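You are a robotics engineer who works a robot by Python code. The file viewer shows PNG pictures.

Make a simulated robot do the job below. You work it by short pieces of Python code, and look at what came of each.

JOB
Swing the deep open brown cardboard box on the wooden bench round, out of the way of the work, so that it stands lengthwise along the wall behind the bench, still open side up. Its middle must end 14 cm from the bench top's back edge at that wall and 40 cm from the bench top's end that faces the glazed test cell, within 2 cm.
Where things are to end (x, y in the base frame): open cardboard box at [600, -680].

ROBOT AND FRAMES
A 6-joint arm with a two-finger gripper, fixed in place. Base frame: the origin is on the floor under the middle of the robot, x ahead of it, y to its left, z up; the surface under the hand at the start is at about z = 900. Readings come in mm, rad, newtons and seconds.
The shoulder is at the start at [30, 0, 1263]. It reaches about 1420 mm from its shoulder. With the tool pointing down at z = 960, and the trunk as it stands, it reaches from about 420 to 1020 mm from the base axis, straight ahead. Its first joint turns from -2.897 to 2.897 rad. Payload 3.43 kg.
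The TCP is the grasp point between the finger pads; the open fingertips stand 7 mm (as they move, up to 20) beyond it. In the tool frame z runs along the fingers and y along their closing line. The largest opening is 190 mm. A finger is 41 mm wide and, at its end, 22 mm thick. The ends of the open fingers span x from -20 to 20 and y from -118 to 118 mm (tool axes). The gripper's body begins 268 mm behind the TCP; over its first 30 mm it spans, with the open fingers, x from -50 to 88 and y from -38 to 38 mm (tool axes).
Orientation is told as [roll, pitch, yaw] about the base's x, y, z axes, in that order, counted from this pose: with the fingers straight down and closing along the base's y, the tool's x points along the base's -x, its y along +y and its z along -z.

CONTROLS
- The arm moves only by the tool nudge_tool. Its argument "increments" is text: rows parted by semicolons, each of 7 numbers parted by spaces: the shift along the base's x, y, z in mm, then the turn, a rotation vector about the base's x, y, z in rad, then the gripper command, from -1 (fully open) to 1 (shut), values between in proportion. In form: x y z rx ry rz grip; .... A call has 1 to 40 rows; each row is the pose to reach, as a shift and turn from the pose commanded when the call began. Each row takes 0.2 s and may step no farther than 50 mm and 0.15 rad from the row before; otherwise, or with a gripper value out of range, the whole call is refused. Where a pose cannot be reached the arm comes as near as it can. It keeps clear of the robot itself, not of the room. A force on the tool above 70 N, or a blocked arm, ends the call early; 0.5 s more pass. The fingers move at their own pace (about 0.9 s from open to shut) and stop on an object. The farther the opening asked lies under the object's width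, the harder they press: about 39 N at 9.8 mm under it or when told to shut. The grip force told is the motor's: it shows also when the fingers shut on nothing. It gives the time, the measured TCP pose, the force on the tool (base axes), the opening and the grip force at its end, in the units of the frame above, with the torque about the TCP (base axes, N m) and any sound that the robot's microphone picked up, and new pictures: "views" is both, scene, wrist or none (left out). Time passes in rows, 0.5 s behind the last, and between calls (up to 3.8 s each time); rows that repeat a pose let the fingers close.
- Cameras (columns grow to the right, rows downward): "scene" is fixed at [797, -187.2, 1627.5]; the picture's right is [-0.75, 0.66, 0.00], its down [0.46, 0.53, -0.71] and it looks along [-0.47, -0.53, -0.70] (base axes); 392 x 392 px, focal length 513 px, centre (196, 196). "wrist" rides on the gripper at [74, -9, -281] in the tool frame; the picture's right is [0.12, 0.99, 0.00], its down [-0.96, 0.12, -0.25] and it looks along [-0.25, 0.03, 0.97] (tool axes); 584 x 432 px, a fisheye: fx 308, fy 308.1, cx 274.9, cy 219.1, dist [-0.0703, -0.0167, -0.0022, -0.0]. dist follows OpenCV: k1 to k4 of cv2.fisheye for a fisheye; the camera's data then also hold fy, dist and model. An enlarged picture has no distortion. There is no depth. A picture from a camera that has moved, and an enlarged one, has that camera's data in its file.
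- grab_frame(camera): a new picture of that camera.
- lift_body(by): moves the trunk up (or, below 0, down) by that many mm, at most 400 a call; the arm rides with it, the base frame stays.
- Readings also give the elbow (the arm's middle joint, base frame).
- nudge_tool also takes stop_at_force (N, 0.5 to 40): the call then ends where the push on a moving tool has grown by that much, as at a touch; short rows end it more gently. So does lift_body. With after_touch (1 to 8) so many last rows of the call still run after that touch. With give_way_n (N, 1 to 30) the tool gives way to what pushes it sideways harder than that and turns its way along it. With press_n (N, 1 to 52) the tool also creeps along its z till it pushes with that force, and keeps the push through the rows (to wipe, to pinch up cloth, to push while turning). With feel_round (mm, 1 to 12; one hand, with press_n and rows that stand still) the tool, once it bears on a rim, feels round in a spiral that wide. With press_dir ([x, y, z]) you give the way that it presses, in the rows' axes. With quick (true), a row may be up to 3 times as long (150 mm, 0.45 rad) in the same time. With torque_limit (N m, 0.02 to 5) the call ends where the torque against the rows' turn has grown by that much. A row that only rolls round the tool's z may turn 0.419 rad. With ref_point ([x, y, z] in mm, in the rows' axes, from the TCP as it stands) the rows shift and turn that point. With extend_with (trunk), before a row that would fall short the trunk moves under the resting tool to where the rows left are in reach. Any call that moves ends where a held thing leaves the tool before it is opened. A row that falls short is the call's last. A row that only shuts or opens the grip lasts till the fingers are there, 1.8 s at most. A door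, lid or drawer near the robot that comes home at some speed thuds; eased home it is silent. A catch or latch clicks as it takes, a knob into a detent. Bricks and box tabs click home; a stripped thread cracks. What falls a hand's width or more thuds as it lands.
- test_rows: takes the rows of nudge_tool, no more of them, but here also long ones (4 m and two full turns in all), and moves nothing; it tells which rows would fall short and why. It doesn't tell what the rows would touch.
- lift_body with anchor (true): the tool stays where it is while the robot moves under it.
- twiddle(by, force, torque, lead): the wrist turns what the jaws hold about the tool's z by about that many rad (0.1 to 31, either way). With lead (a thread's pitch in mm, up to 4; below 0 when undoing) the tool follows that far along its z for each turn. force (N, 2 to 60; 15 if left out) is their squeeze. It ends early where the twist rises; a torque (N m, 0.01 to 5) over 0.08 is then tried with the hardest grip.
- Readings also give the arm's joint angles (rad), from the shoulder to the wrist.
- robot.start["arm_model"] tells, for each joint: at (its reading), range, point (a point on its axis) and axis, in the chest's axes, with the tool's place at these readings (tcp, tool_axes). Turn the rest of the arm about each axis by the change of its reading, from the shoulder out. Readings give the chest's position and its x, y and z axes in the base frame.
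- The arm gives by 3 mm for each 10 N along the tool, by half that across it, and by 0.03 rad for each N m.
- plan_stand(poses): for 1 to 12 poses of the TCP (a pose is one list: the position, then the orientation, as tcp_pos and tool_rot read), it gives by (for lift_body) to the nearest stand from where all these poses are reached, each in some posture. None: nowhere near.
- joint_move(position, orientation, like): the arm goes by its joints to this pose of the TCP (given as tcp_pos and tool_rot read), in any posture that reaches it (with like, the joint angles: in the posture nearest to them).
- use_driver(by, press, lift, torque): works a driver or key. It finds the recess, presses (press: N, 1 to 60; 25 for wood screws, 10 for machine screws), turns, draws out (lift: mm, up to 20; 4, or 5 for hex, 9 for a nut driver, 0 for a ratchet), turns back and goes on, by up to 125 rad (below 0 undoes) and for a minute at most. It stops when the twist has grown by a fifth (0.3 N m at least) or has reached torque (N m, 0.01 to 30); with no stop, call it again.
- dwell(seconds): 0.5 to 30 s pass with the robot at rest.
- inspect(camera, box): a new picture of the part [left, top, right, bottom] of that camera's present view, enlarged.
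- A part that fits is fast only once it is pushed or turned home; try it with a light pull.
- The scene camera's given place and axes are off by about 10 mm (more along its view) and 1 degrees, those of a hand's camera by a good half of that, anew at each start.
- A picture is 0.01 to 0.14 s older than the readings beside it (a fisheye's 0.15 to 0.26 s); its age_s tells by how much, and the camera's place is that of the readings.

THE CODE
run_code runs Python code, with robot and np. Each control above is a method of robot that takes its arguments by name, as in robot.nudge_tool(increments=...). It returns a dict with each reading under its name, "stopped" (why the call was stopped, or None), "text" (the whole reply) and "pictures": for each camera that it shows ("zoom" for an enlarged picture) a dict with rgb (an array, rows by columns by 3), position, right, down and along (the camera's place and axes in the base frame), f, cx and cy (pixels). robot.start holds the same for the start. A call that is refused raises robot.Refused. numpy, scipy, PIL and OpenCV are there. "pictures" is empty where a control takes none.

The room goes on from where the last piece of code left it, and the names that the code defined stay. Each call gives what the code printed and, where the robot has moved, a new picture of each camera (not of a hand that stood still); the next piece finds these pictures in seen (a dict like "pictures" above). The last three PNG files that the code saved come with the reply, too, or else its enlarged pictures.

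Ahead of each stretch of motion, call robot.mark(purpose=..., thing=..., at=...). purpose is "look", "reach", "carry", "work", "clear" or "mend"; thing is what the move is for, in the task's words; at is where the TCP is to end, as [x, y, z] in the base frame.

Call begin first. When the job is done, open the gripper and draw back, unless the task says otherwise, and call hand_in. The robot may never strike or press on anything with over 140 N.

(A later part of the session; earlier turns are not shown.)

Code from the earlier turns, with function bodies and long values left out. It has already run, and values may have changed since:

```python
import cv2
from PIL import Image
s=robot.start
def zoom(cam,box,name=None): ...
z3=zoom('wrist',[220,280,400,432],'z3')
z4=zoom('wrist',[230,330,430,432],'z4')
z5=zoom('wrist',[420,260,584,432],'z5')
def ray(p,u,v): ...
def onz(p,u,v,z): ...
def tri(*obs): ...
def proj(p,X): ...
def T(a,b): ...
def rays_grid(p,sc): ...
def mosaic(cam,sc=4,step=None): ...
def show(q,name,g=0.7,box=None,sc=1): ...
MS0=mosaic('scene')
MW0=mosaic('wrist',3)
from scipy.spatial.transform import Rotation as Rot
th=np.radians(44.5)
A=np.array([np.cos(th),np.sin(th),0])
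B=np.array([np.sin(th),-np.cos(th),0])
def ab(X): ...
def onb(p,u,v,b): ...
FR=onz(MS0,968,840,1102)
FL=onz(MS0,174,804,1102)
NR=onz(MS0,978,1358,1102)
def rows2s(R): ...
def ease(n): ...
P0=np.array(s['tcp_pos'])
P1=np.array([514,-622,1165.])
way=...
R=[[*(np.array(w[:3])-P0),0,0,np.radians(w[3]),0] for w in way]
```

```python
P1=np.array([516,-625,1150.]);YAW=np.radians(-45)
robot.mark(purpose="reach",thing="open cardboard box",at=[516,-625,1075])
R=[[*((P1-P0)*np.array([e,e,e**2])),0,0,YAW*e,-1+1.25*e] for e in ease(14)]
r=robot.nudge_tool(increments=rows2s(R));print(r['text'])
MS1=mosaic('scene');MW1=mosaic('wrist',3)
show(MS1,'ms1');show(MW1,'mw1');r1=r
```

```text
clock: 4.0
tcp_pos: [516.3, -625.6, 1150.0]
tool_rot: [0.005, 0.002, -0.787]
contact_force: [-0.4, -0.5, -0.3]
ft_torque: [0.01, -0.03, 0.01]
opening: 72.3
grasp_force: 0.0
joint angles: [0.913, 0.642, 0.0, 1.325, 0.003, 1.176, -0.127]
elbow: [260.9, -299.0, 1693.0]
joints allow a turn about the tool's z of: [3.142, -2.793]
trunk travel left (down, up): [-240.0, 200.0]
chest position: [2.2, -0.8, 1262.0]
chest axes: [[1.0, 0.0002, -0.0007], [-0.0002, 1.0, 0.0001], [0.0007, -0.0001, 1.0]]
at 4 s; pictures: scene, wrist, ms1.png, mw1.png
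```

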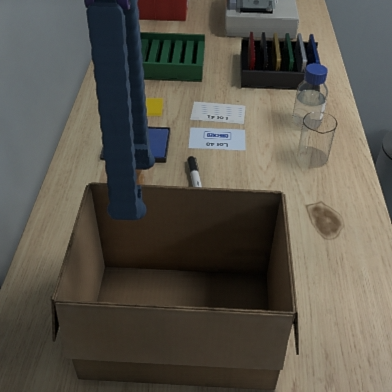

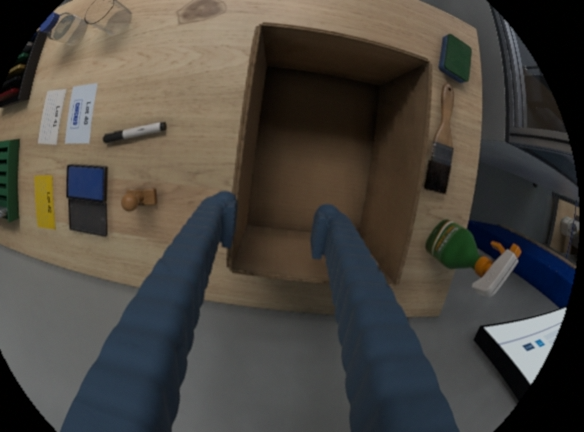

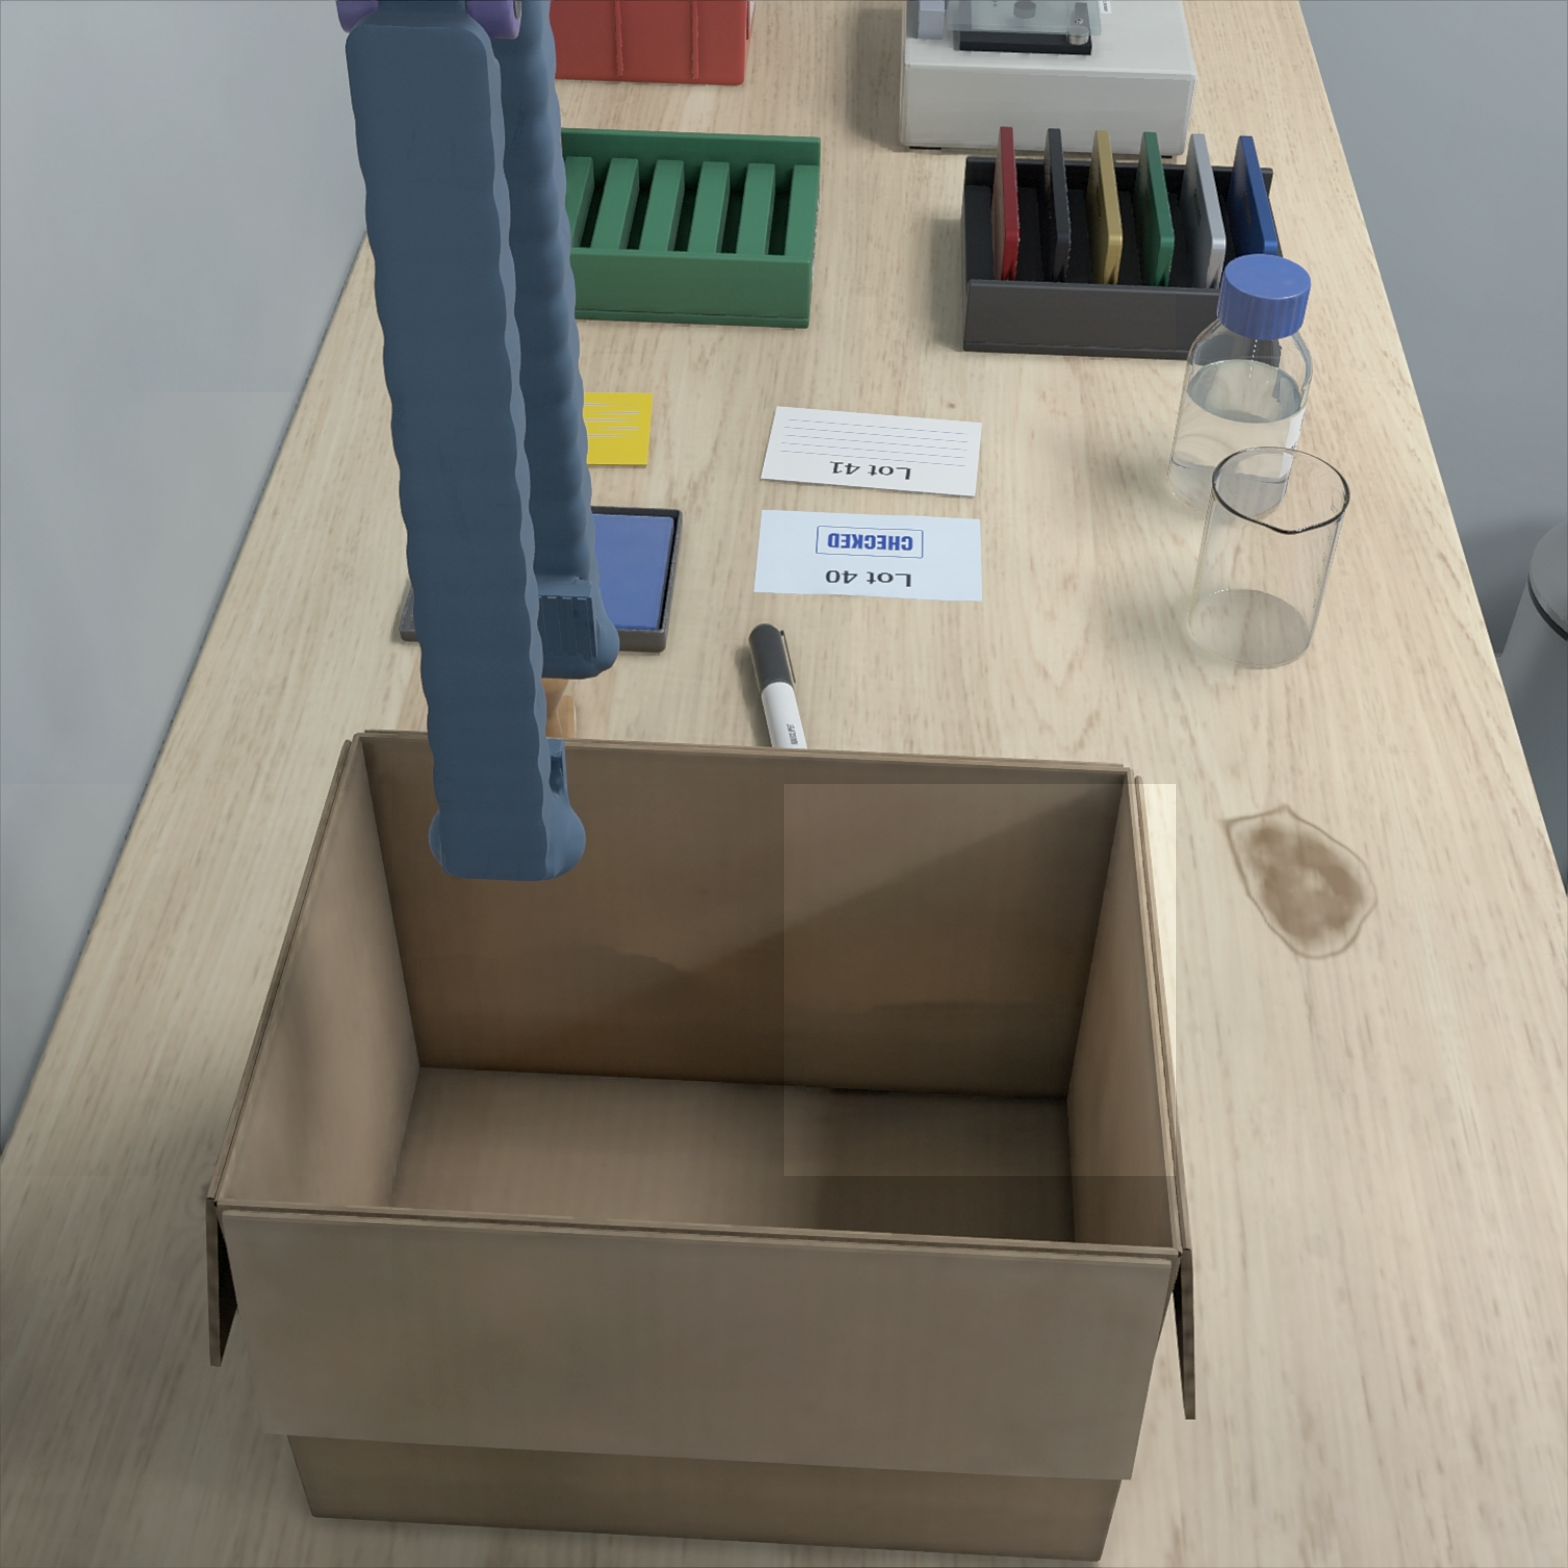

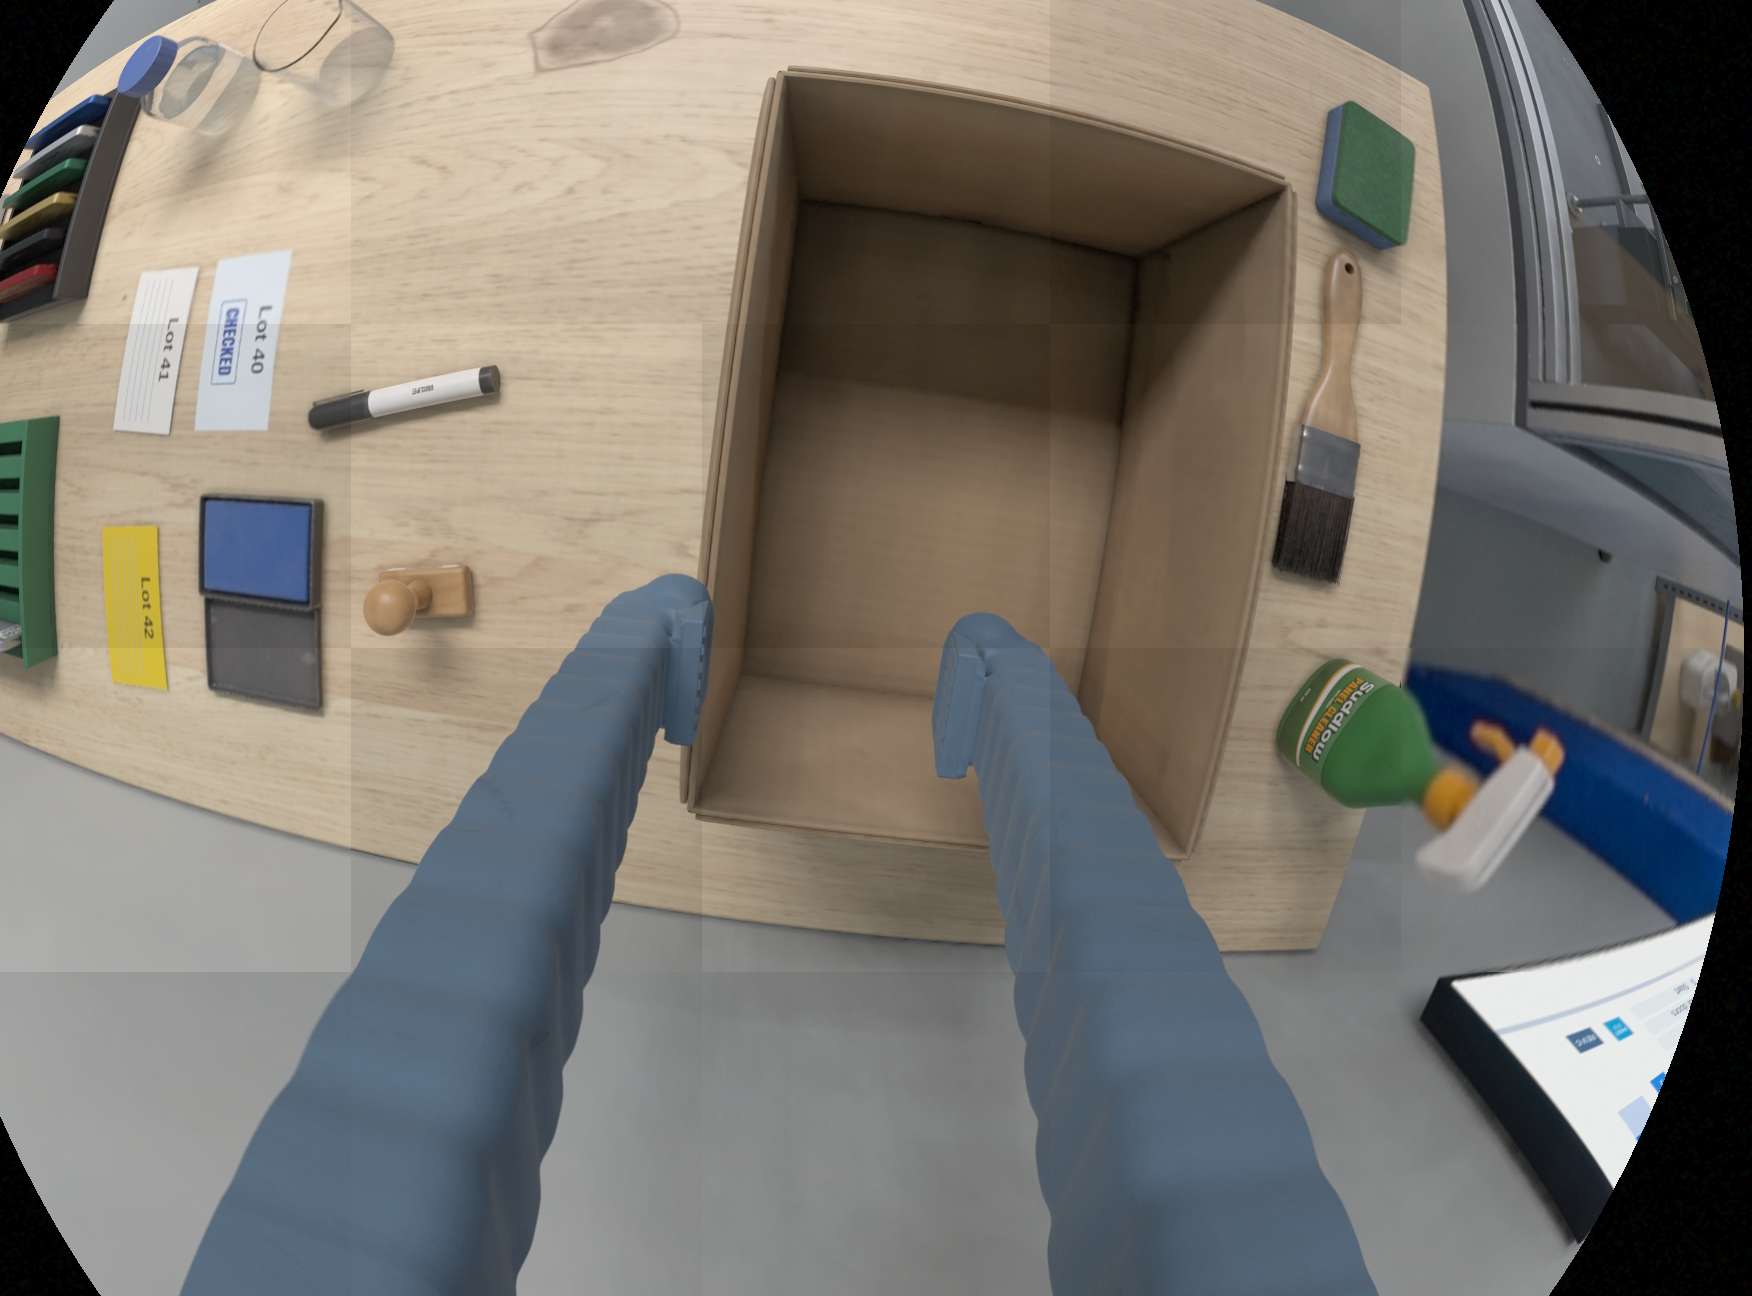

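```python
from scipy.optimize import least_squares
R0=np.diag([-1.,1,-1])
def toolR(rot): return Rot.from_euler('xyz',rot).as_matrix()@R0
def adj(p,d):
    q=dict(p);M=np.stack([p['right'],p['down'],p['along']],1)
    U,_,V=np.linalg.svd(M);M=U@V
    q['position']=p['position']+M@d[:3]
    M=M@Rot.from_rotvec(d[3:]).as_matrix();q['right'],q['down'],q['along']=M.T
    return q
flat=[((982,601),(748,490),(292,250)),((980,519),(676,397),(218,258)),((761,509),(527,524),(194,430)),((754,592),(598,613),(268,430)),
((975,496),(651,376),(199,267)),((981,422),(587,285),(143,271)),((777,406),(440,404),(114,430)),((761,479),(497,492),(169,434)),
((648,465),(420,548),(158,526)),((653,393),(359,472),(103,528)),((448,391),(266,593),(113,684)),((434,462),(322,665),(167,689)),
((1227,821),(1056,584),(536,70)),((1285,806),(1082,540),(529,35)),(None,(1470,995),(1429,86))]
def boxpt(pose,dim,zb,sl,sw,top,inner):
    L,W,H=dim;t=3.0 if inner else 0
    c,s_=np.cos(pose[2]),np.sin(pose[2]);a=np.array([c,s_]);b=np.array([s_,-c])
    xy=pose[:2]+b*sl*(L/2-t)+a*sw*(W/2-t)
    return np.array([*xy,zb+(H if top else t)])
# (pose index, view, sl(+1 wall side), sw(+1 cell side), top, inner, uv)
bo=[(0,'S',1,-1,1,1,(177,806)),(0,'S',-1,-1,1,1,(965,843)),(0,'S',-1,1,1,1,(974,1356)),(0,'S',1,-1,0,1,(265,1133)),(0,'S',-1,-1,0,1,(930,1168)),
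(0,'W0',-1,-1,0,0,(1050,936)),(0,'W0',1,-1,0,0,(750,1111)),(0,'W0',-1,-1,1,1,(1115,1112)),(0,'W0',1,-1,1,1,(735,1287)),
(1,'S',1,-1,1,1,(362,739)),(1,'S',-1,-1,1,1,(1126,774)),(1,'S',-1,1,1,1,(1173,1247)),(1,'S',1,1,1,1,(223,1199)),(1,'S',1,-1,0,1,(421,1066)),(1,'S',-1,-1,0,1,(1066,1098)),(1,'S',1,1,0,0,(313,1516)),(1,'S',-1,1,0,0,(1100,1560)),
(1,'W1',-1,-1,1,1,(784,77)),(1,'W1',-1,1,1,1,(1285,189)),(1,'W1',1,1,1,1,(1186,853)),(1,'W1',1,-1,1,1,(696,808)),(1,'W1',-1,-1,0,1,(802,200)),(1,'W1',-1,1,0,1,(1139,259)),(1,'W1',1,-1,0,1,(742,674))]
def res(x,verbose=False):
    cams={'S':adj(MS0,x[:6]),'W0':adj(MW0,x[6:12]+x[22:28]),'W1':adj(MW1,x[6:12]-x[22:28])}
    zb=x[12];dim=x[13:16];poses=[x[16:19],x[19:22]];pts=x[28:].reshape(-1,2)
    o=[x[:3]/[8,8,14],x[3:6]/.014,x[6:9]/5,x[9:12]/.008,x[22:25]/.7,x[25:28]/.0015,[(zb-900)/5]]
    for P,ob in zip(pts,flat):
        for k,uv in zip(('S','W0','W1'),ob):
            if uv: o.append((proj(cams[k],[*P,zb])[0]-uv)/1.2)
    for i,k,sl,sw,top,inn,uv in bo:
        e=(proj(cams[k],boxpt(poses[i],dim,zb,sl,sw,top,inn))[0]-uv)
        if verbose: print(i,k,sl,sw,top,inn,e.round(1))
        o.append(e/2)
    return np.concatenate(o)
x0=np.concatenate([np.zeros(12),[900,290,207,200,590,-547,.78,530,-530,.78],np.zeros(6)]+[onz(MW0,*f[1],900)[:2] for f in flat])
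sol=least_squares(res,x0,x_scale='jac');x=sol.x
sd=np.sqrt(np.diag(np.linalg.inv(sol.jac.T@sol.jac)))
np.set_printoptions(suppress=True,precision=4,linewidth=150)
print(sol.cost,len(sol.fun));print(x[:28]);print(sd[:28]);res(x,True)
CW1=adj(MW1,x[6:12]-x[22:28]);CW0=adj(MW0,x[6:12]+x[22:28]);CS=adj(MS0,x[:6]);zb=x[12]
print('back corner',onz(CW1,1317,949,zb),'front corner',x[-2:])
be=[onz(CW1,u,v,zb) for u,v in [(1317,949),(1225,950),(1000,944),(620,902),(415,862),(10,738)]]+[onz(CW0,u,v,zb) for u,v in [(455,964),(720,1200),(308,800)]]+[onz(CS,u,v,zb) for u,v in [(365,238),(172,730),(2,1152)]]
print(np.array([ab(b) for b in be]))
print(np.array([ab(onz(CW1,u,v,zb)) for u,v in [(1429,86),(1447,280),(1440,450),(1410,650),(1360,820),(1317,949)]]))
```

```text
22.836666543609343 155
[  -3.1484    0.7738    1.6806    0.0079    0.0184   -0.001     3.345    -2.6255    1.8073    0.0029   -0.006    -0.0092  902.7629  289.0433
  208.8224  200.1344  579.7592 -546.3448    0.7865  509.9308 -532.5458    0.7875   -0.0409   -0.1304   -0.0312    0.0002   -0.0007   -0.0002]
[4.7646 3.6484 6.926  0.0015 0.0036 0.0036 3.3536 2.86   3.933  0.002  0.002  0.0048 3.8416 1.9747 1.449  1.5506 3.2563 3.7317 0.0054 3.1338 3.7559
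 0.0051 0.6757 0.6645 0.4992 0.0012 0.001  0.0006]
0 S 1 -1 1 1 [-1.4 -0.1]
0 S -1 -1 1 1 [0.7 0.4]
0 S -1 1 1 1 [-0.8  0.3]
0 S 1 -1 0 1 [0.2 0.5]
0 S -1 -1 0 1 [0.4 0. ]
0 W0 -1 -1 0 0 [-0.  -2.6]
0 W0 1 -1 0 0 [-0.5 -0.8]
0 W0 -1 -1 1 1 [-0.6 -1.2]
0 W0 1 -1 1 1 [1.2 0.3]
1 S 1 -1 1 1 [-0.9 -0.5]
1 S -1 -1 1 1 [-0.6 -0.5]
1 S -1 1 1 1 [-1.8  0.3]
1 S 1 1 1 1 [ 3.9 -0.8]
1 S 1 -1 0 1 [-1.3  0.8]
1 S -1 -1 0 1 [0.5 1.2]
1 S 1 1 0 0 [-0.4  0.7]
1 S -1 1 0 0 [0.1 1. ]
1 W1 -1 -1 1 1 [1.1 0.5]
1 W1 -1 1 1 1 [ 1.4 -1.3]
1 W1 1 1 1 1 [-0.8  1.1]
1 W1 1 -1 1 1 [ 0.1 -0.2]
1 W1 -1 -1 0 1 [-2.  -0.8]
1 W1 -1 1 0 1 [-0.2 -0.6]
1 W1 1 -1 0 1 [-0.9  0.9]
back corner [ 979.7103 -499.648   902.7629] front corner [486.2001  -7.8658]
[[ 348.6 1043.1  902.8]
 [ 259.2 1043.1  902.8]
 [  82.3 1045.2  902.8]
 [-174.1 1047.6  902.8]
 [-325.9 1048.3  902.8]
 [-854.2 1055.1  902.8]
 [-319.6 1047.   902.8]
 [   8.3 1045.3  902.8]
 [-495.7 1052.5  902.8]
 [-816.7 1053.3  902.8]
 [-317.4 1048.5  902.8]
 [ -54.1 1047.9  902.8]]
[[ 342.1  345.9  902.8]
 [ 344.1  525.5  902.8]
 [ 345.6  656.4  902.8]
 [ 348.4  801.9  902.8]
 [ 344.6  932.2  902.8]
 [ 348.6 1043.1  902.8]]
at 4 s; pictures: none, as the robot has not moved
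```

```python
th=np.radians(45.05);A=np.array([np.cos(th),np.sin(th),0]);B=np.array([np.sin(th),-np.cos(th),0])
cal=x.copy();dim=x[13:16];C=np.array([*x[19:21],0]);ca,cb,_=ab(C);print(ca,cb)
def ona(p,u,v,a):
    o,d=ray(p,u,v);return o+d*(a-o@A)/(d@A)
print('right flap',ab(ona(CS,1190,1250,ca+102))-[ca,cb,0],ab(ona(CS,1195,1418,ca+102))-[ca,cb,0])
print('left flap',ab(ona(CS,207,1198,ca+102))-[ca,cb,0],ab(ona(CS,211,1364,ca+102))-[ca,cb,0])
c0=ab([*x[16:18],0])
Z3=adj(z3,x[6:12]+x[22:28])
print('far flap',ab(onb(Z3,427,270,c0[1]-142))-c0,ab(onb(Z3,369,155,c0[1]-142))-c0)
print('near flap',ab(onb(CS,1131,1479,cb-142))-[ca,cb,0])
print('stamp knob',ab(tri((CS,539,667),(CW0,611,892),(CW1,390,607))[0]),'stamp base',ab(onz(CW1,472,590,zb+10)),'pen',ab(onz(CW1,499,378,zb+8)))
Z4=adj(z4,x[6:12]+x[22:28]);Z5=adj(z5,x[6:12]+x[22:28])
for n,o in [('neck',((Z4,340,520),(CW1,1448,797))),('head back',((Z5,50,288),(CW1,1420,858))),('screen',((Z5,30,308),(CW1,1441,978)))]:
    X,e=tri(*o);print(n,ab(X),e)
print('bottle base',ab(onz(CW1,1278,735,zb)),'brush',ab(onz(CW1,1272,565,zb)))
print('goal',ab([599,-682,0]))
```

```text
-16.6 737.1
right flap [ 102.  -147.1 1103.2] [ 102.  -163.5 1005.2]
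left flap [ 102.   147.3 1103.1] [ 102.   164.1 1004.9]
far flap [-103.8 -142.  1099.4] [-127.1 -142.  1011.8]
near flap [ 121.6 -142.   999. ]
stamp knob [-321.1  850.2  962.2] stamp base [-286.9  845.5  912.8] pen [-281.5  717.1  910.8]
neck [ 259.5  854.2 1074.7] [0.4, 0.4]
head back [ 243.5  885.1 1084.8] [0.2, 0.2]
screen [ 366.3  999.7 1032. ] [0.3, 0.3]
bottle base [237.9 877.7 902.8] brush [204.3 766.9 902.8]
goal [-59.5 905.8   0. ]
at 4 s; pictures: none, as the robot has not moved
```

```python
P2=-124*A+737.1*B+[0,0,1078]
robot.mark(purpose="reach",thing="open cardboard box",at=P2.round().tolist())
def ss(t): t=np.clip(t,0,1);return t*t*(3-2*t)
n=11;R=[]
for t in np.arange(1,n+1)/n:
    d=P2-P1;e=ss(t/0.6);ez=ss((t-0.33)/0.67)
    R.append([d[0]*e,d[1]*e,d[2]*ez,0,0,np.radians(0.1)*e,0.25])
print(np.array(R).round(1)[:,:3])
r=robot.nudge_tool(increments=rows2s(R));print(r['text'])
MS2=mosaic('scene');MW2=mosaic('wrist',3);r2=r
show(MS2,'ms2',box=[150,500,1300,1568]);show(MW2,'mw2')
```

```text
[[ -5.1   1.   -0. ]
 [-18.    3.6  -0. ]
 [-35.4   7.1  -0. ]
 [-53.8  10.8  -0.5]
 [-69.8  14.1  -6.5]
 [-80.   16.1 -17.5]
 [-81.9  16.5 -31.4]
 [-81.9  16.5 -45.9]
 [-81.9  16.5 -59. ]
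 [-81.9  16.5 -68.4]
 [-81.9  16.5 -72. ]]
clock: 6.7
tcp_pos: [434.4, -608.6, 1077.7]
tool_rot: [0.005, 0.004, -0.787]
contact_force: [0.3, -0.2, 0.7]
ft_torque: [0.03, 0.04, -0.01]
opening: 72.3
grasp_force: 0.2
joint angles: [0.988, 0.593, 0.0, 1.602, 0.003, 0.949, -0.202]
elbow: [226.1, -296.6, 1709.7]
joints allow a turn about the tool's z of: [3.142, -2.793]
trunk travel left (down, up): [-240.0, 200.0]
chest position: [2.1, -0.9, 1262.0]
chest axes: [[1.0, 0.0001, -0.0006], [-0.0001, 1.0, 0.0002], [0.0006, -0.0002, 1.0]]
at 7 s; pictures: scene, wrist, ms2.png, mw2.png
```

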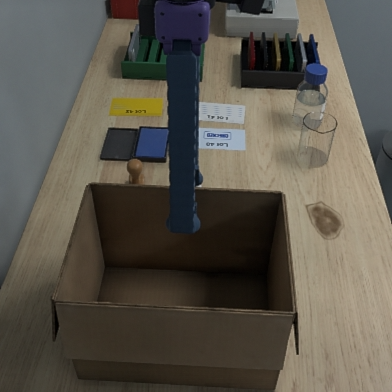

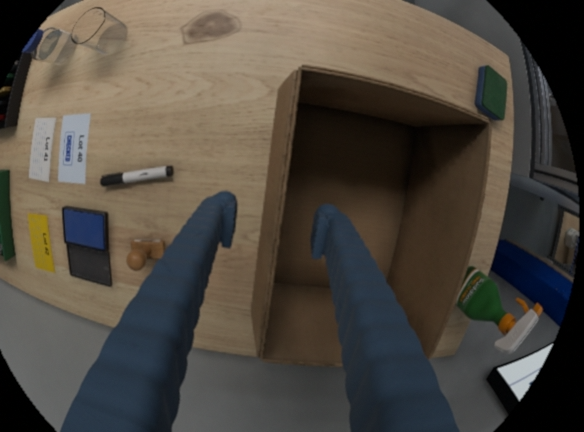

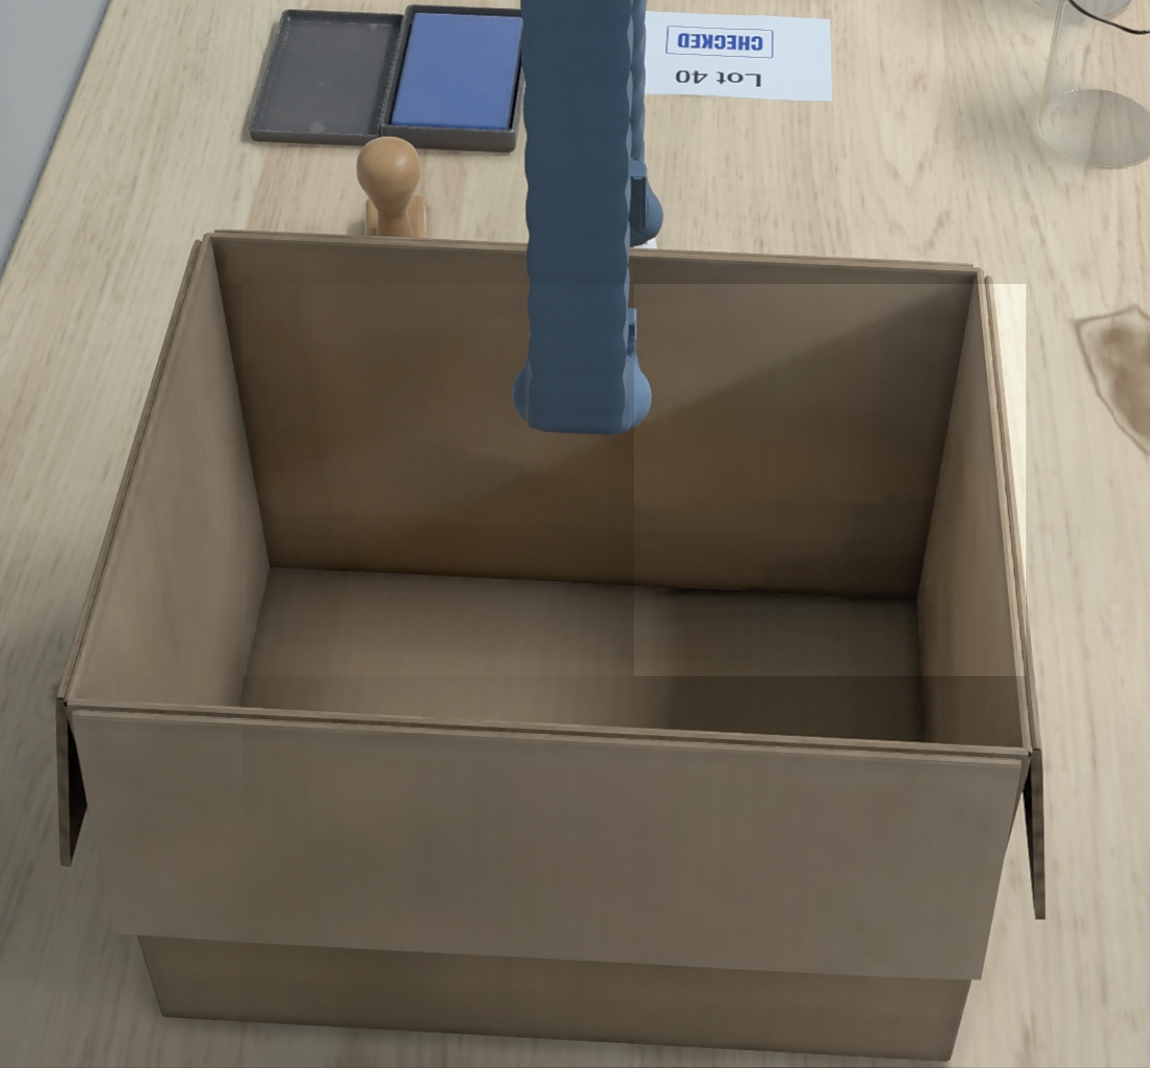

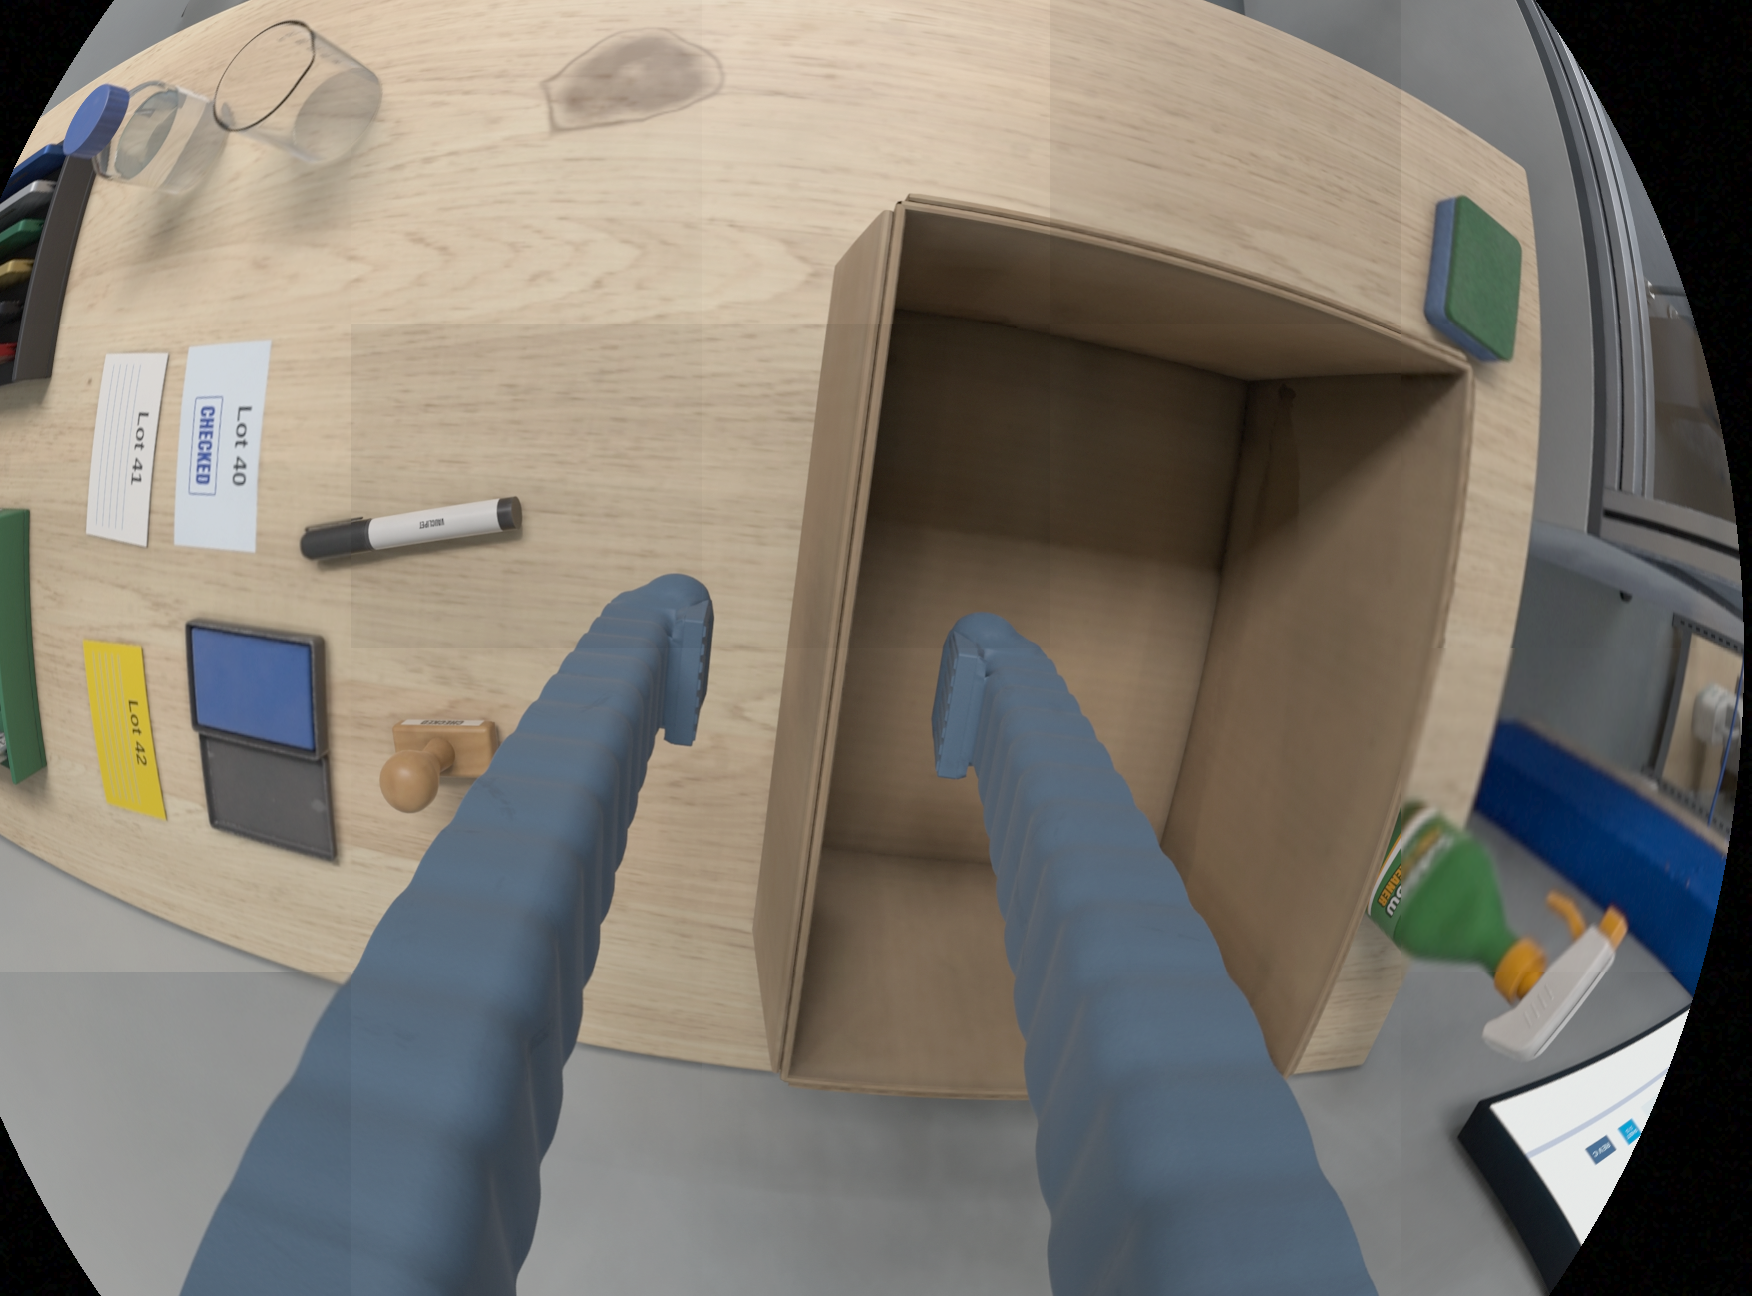

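```python
r=robot.nudge_tool(increments=rows2s([[0,0,0,0,0,0,.6],[0,0,0,0,0,0,1]]));print(r['text'])
if r['stopped'] is None and 2<r['opening']<22 and r['grasp_force']>20:
    robot.mark(purpose="carry",thing="open cardboard box",at=[523,-606,1078])
    r=robot.nudge_tool(increments=rows2s([[0,0,26*e,0,0,0,1] for e in ease(5)]));print(r['text'])
    P3=P2+[0,0,26]
MS3=mosaic('scene');MW3=mosaic('wrist',3);r3=r
show(MS3,'ms3',box=[100,500,1300,1568]);show(MW3,'mw3')
```

```text
clock: 7.6
tcp_pos: [434.2, -608.6, 1078.0]
tool_rot: [0.003, 0.004, -0.787]
contact_force: [1.2, 0.2, -0.2]
mean force: [0.05, -0.03, 0.18]
ft_torque: [0.0, -0.22, 0.0]
opening: 10.7
grasp_force: 39.3
joint angles: [0.988, 0.595, 0.0, 1.599, 0.003, 0.953, -0.202]
elbow: [225.7, -298.3, 1711.0]
joints allow a turn about the tool's z of: [3.142, -2.793]
trunk travel left (down, up): [-240.0, 200.0]
chest position: [2.0, -0.7, 1262.0]
chest axes: [[1.0, 0.0001, -0.0005], [-0.0001, 1.0, 0.0001], [0.0005, -0.0001, 1.0]]
clock: 9.2
tcp_pos: [434.5, -608.8, 1106.7]
tool_rot: [-0.004, 0.005, -0.787]
contact_force: [-0.1, 0.3, -2.3]
ft_torque: [-0.16, 0.16, -0.03]
opening: 10.7
grasp_force: 38.7
joint angles: [0.983, 0.572, 0.0, 1.573, -0.003, 1.0, -0.194]
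elbow: [223.2, -288.2, 1718.0]
joints allow a turn about the tool's z of: [3.142, -2.793]
trunk travel left (down, up): [-240.0, 200.0]
chest position: [2.1, -0.7, 1261.9]
chest axes: [[1.0, 0.0, -0.0006], [0.0, 1.0, 0.0001], [0.0006, -0.0001, 1.0]]
at 9 s; pictures: scene, wrist, ms3.png, mw3.png
```

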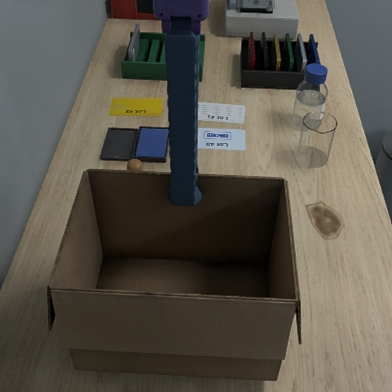

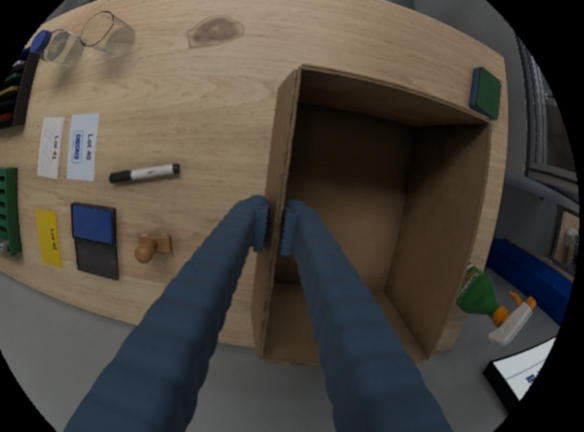

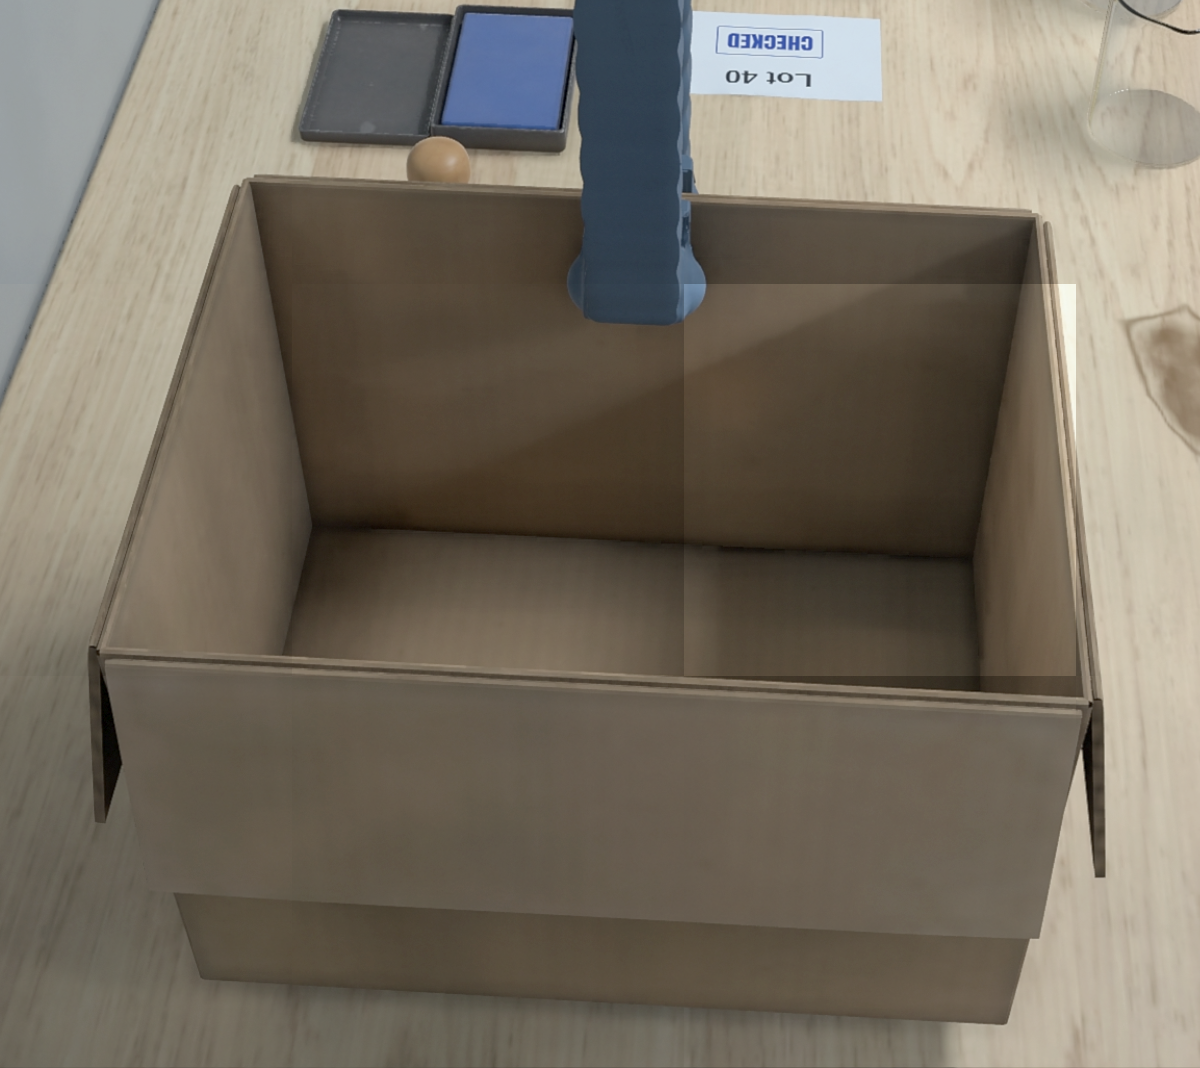

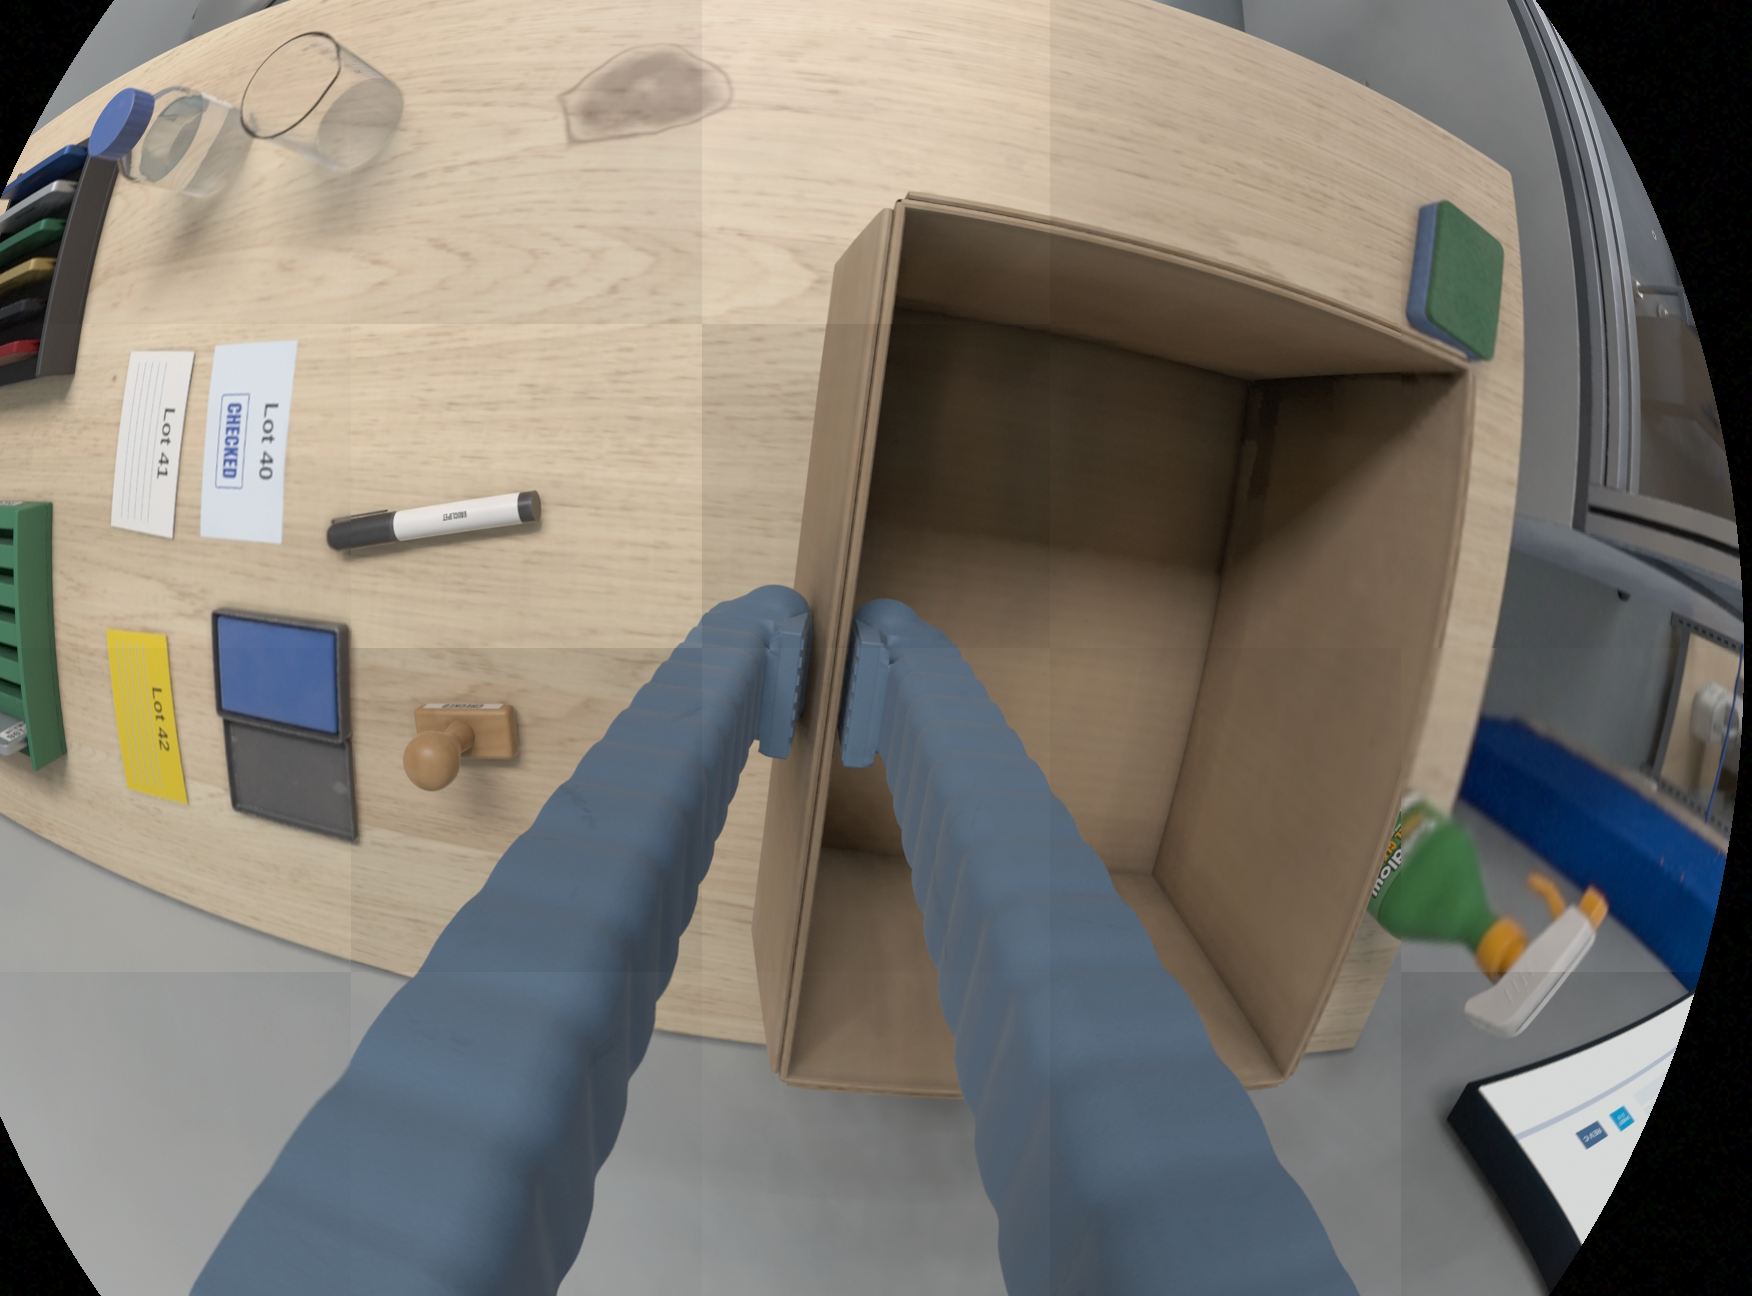

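```python
C0=np.array([-16.6,737.1]);C1=np.array([-59.0,905.5]);n=24;R=[];ext=[]
outl=np.array([[sa*a_,sb*b_] for a_,b_ in [(102,165),(126,142)] for sa in(1,-1) for sb in (1,-1)])
for t in np.arange(1,n+1)/n:
    ang=-np.radians(90)*ss(t/0.85);c=C0+(C1-C0)*ss((t-0.12)/0.88)
    M=Rot.from_rotvec([0,0,ang]).as_matrix();Cw=c[0]*A+c[1]*B
    tcp=Cw-M@(107.4*A)+[0,0,P3[2]-14*ss((t-0.75)/0.25)]
    pts=np.array([ab(Cw+M@(o[0]*A+o[1]*B)) for o in outl]);ext.append([pts[:,0].min(),pts[:,0].max(),pts[:,1].min(),pts[:,1].max()])
    R.append([*(tcp-P3),0,0,ang,1])
ext=np.array(ext);print('a min/max, b min/max',ext[:,0].min(),ext[:,1].max(),ext[:,2].min(),ext[:,3].max());print(ext[:,3],tcp)
tr=robot.test_rows(increments=rows2s(R))['text'];print(tr)
if ext[:,0].min()>-250 and ext[:,1].max()<190 and ext[:,3].max()<1034 and 'every row is in reach' in tr:
    robot.mark(purpose="carry",thing="open cardboard box",at=[round(tcp[0]),round(tcp[1]),1078])
    r=robot.nudge_tool(increments=rows2s(R));print(r['text']);P4=tcp.copy()
    MS4=mosaic('scene');MW4=mosaic('wrist',3);r4=r
    show(MS4,'ms4');show(MW4,'mw4')
```

```text
a min/max, b min/max -230.1 161.5 557.5 1031.5
[ 903.2  906.3  910.8  917.4  926.2  936.1  946.3  955.9  964.5  971.4  980.3  987.4  992.7  996.5  999.3 1001.6 1003.9 1006.8 1010.6 1015.9 1022.3
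 1027.3 1030.4 1031.5] [ 523.1513 -605.6049 1090.    ]
every row is in reach
clock: 14.2
tcp_pos: [523.9, -605.2, 1092.1]
tool_rot: [0.005, -0.001, -2.352]
contact_force: [0.3, -0.1, -1.8]
ft_torque: [0.12, 0.14, 0.03]
opening: 10.7
grasp_force: 38.5
joint angles: [0.888, 0.658, 0.0, 1.442, 0.0, 1.035, 1.463]
elbow: [271.9, -297.1, 1686.6]
joints allow a turn about the tool's z of: [1.396, -4.363]
trunk travel left (down, up): [-240.0, 200.0]
chest position: [2.3, -0.8, 1261.9]
chest axes: [[1.0, 0.0, -0.0008], [0.0, 1.0, 0.0001], [0.0008, -0.0001, 1.0]]
at 14 s; pictures: scene, wrist, ms4.png, mw4.png
```

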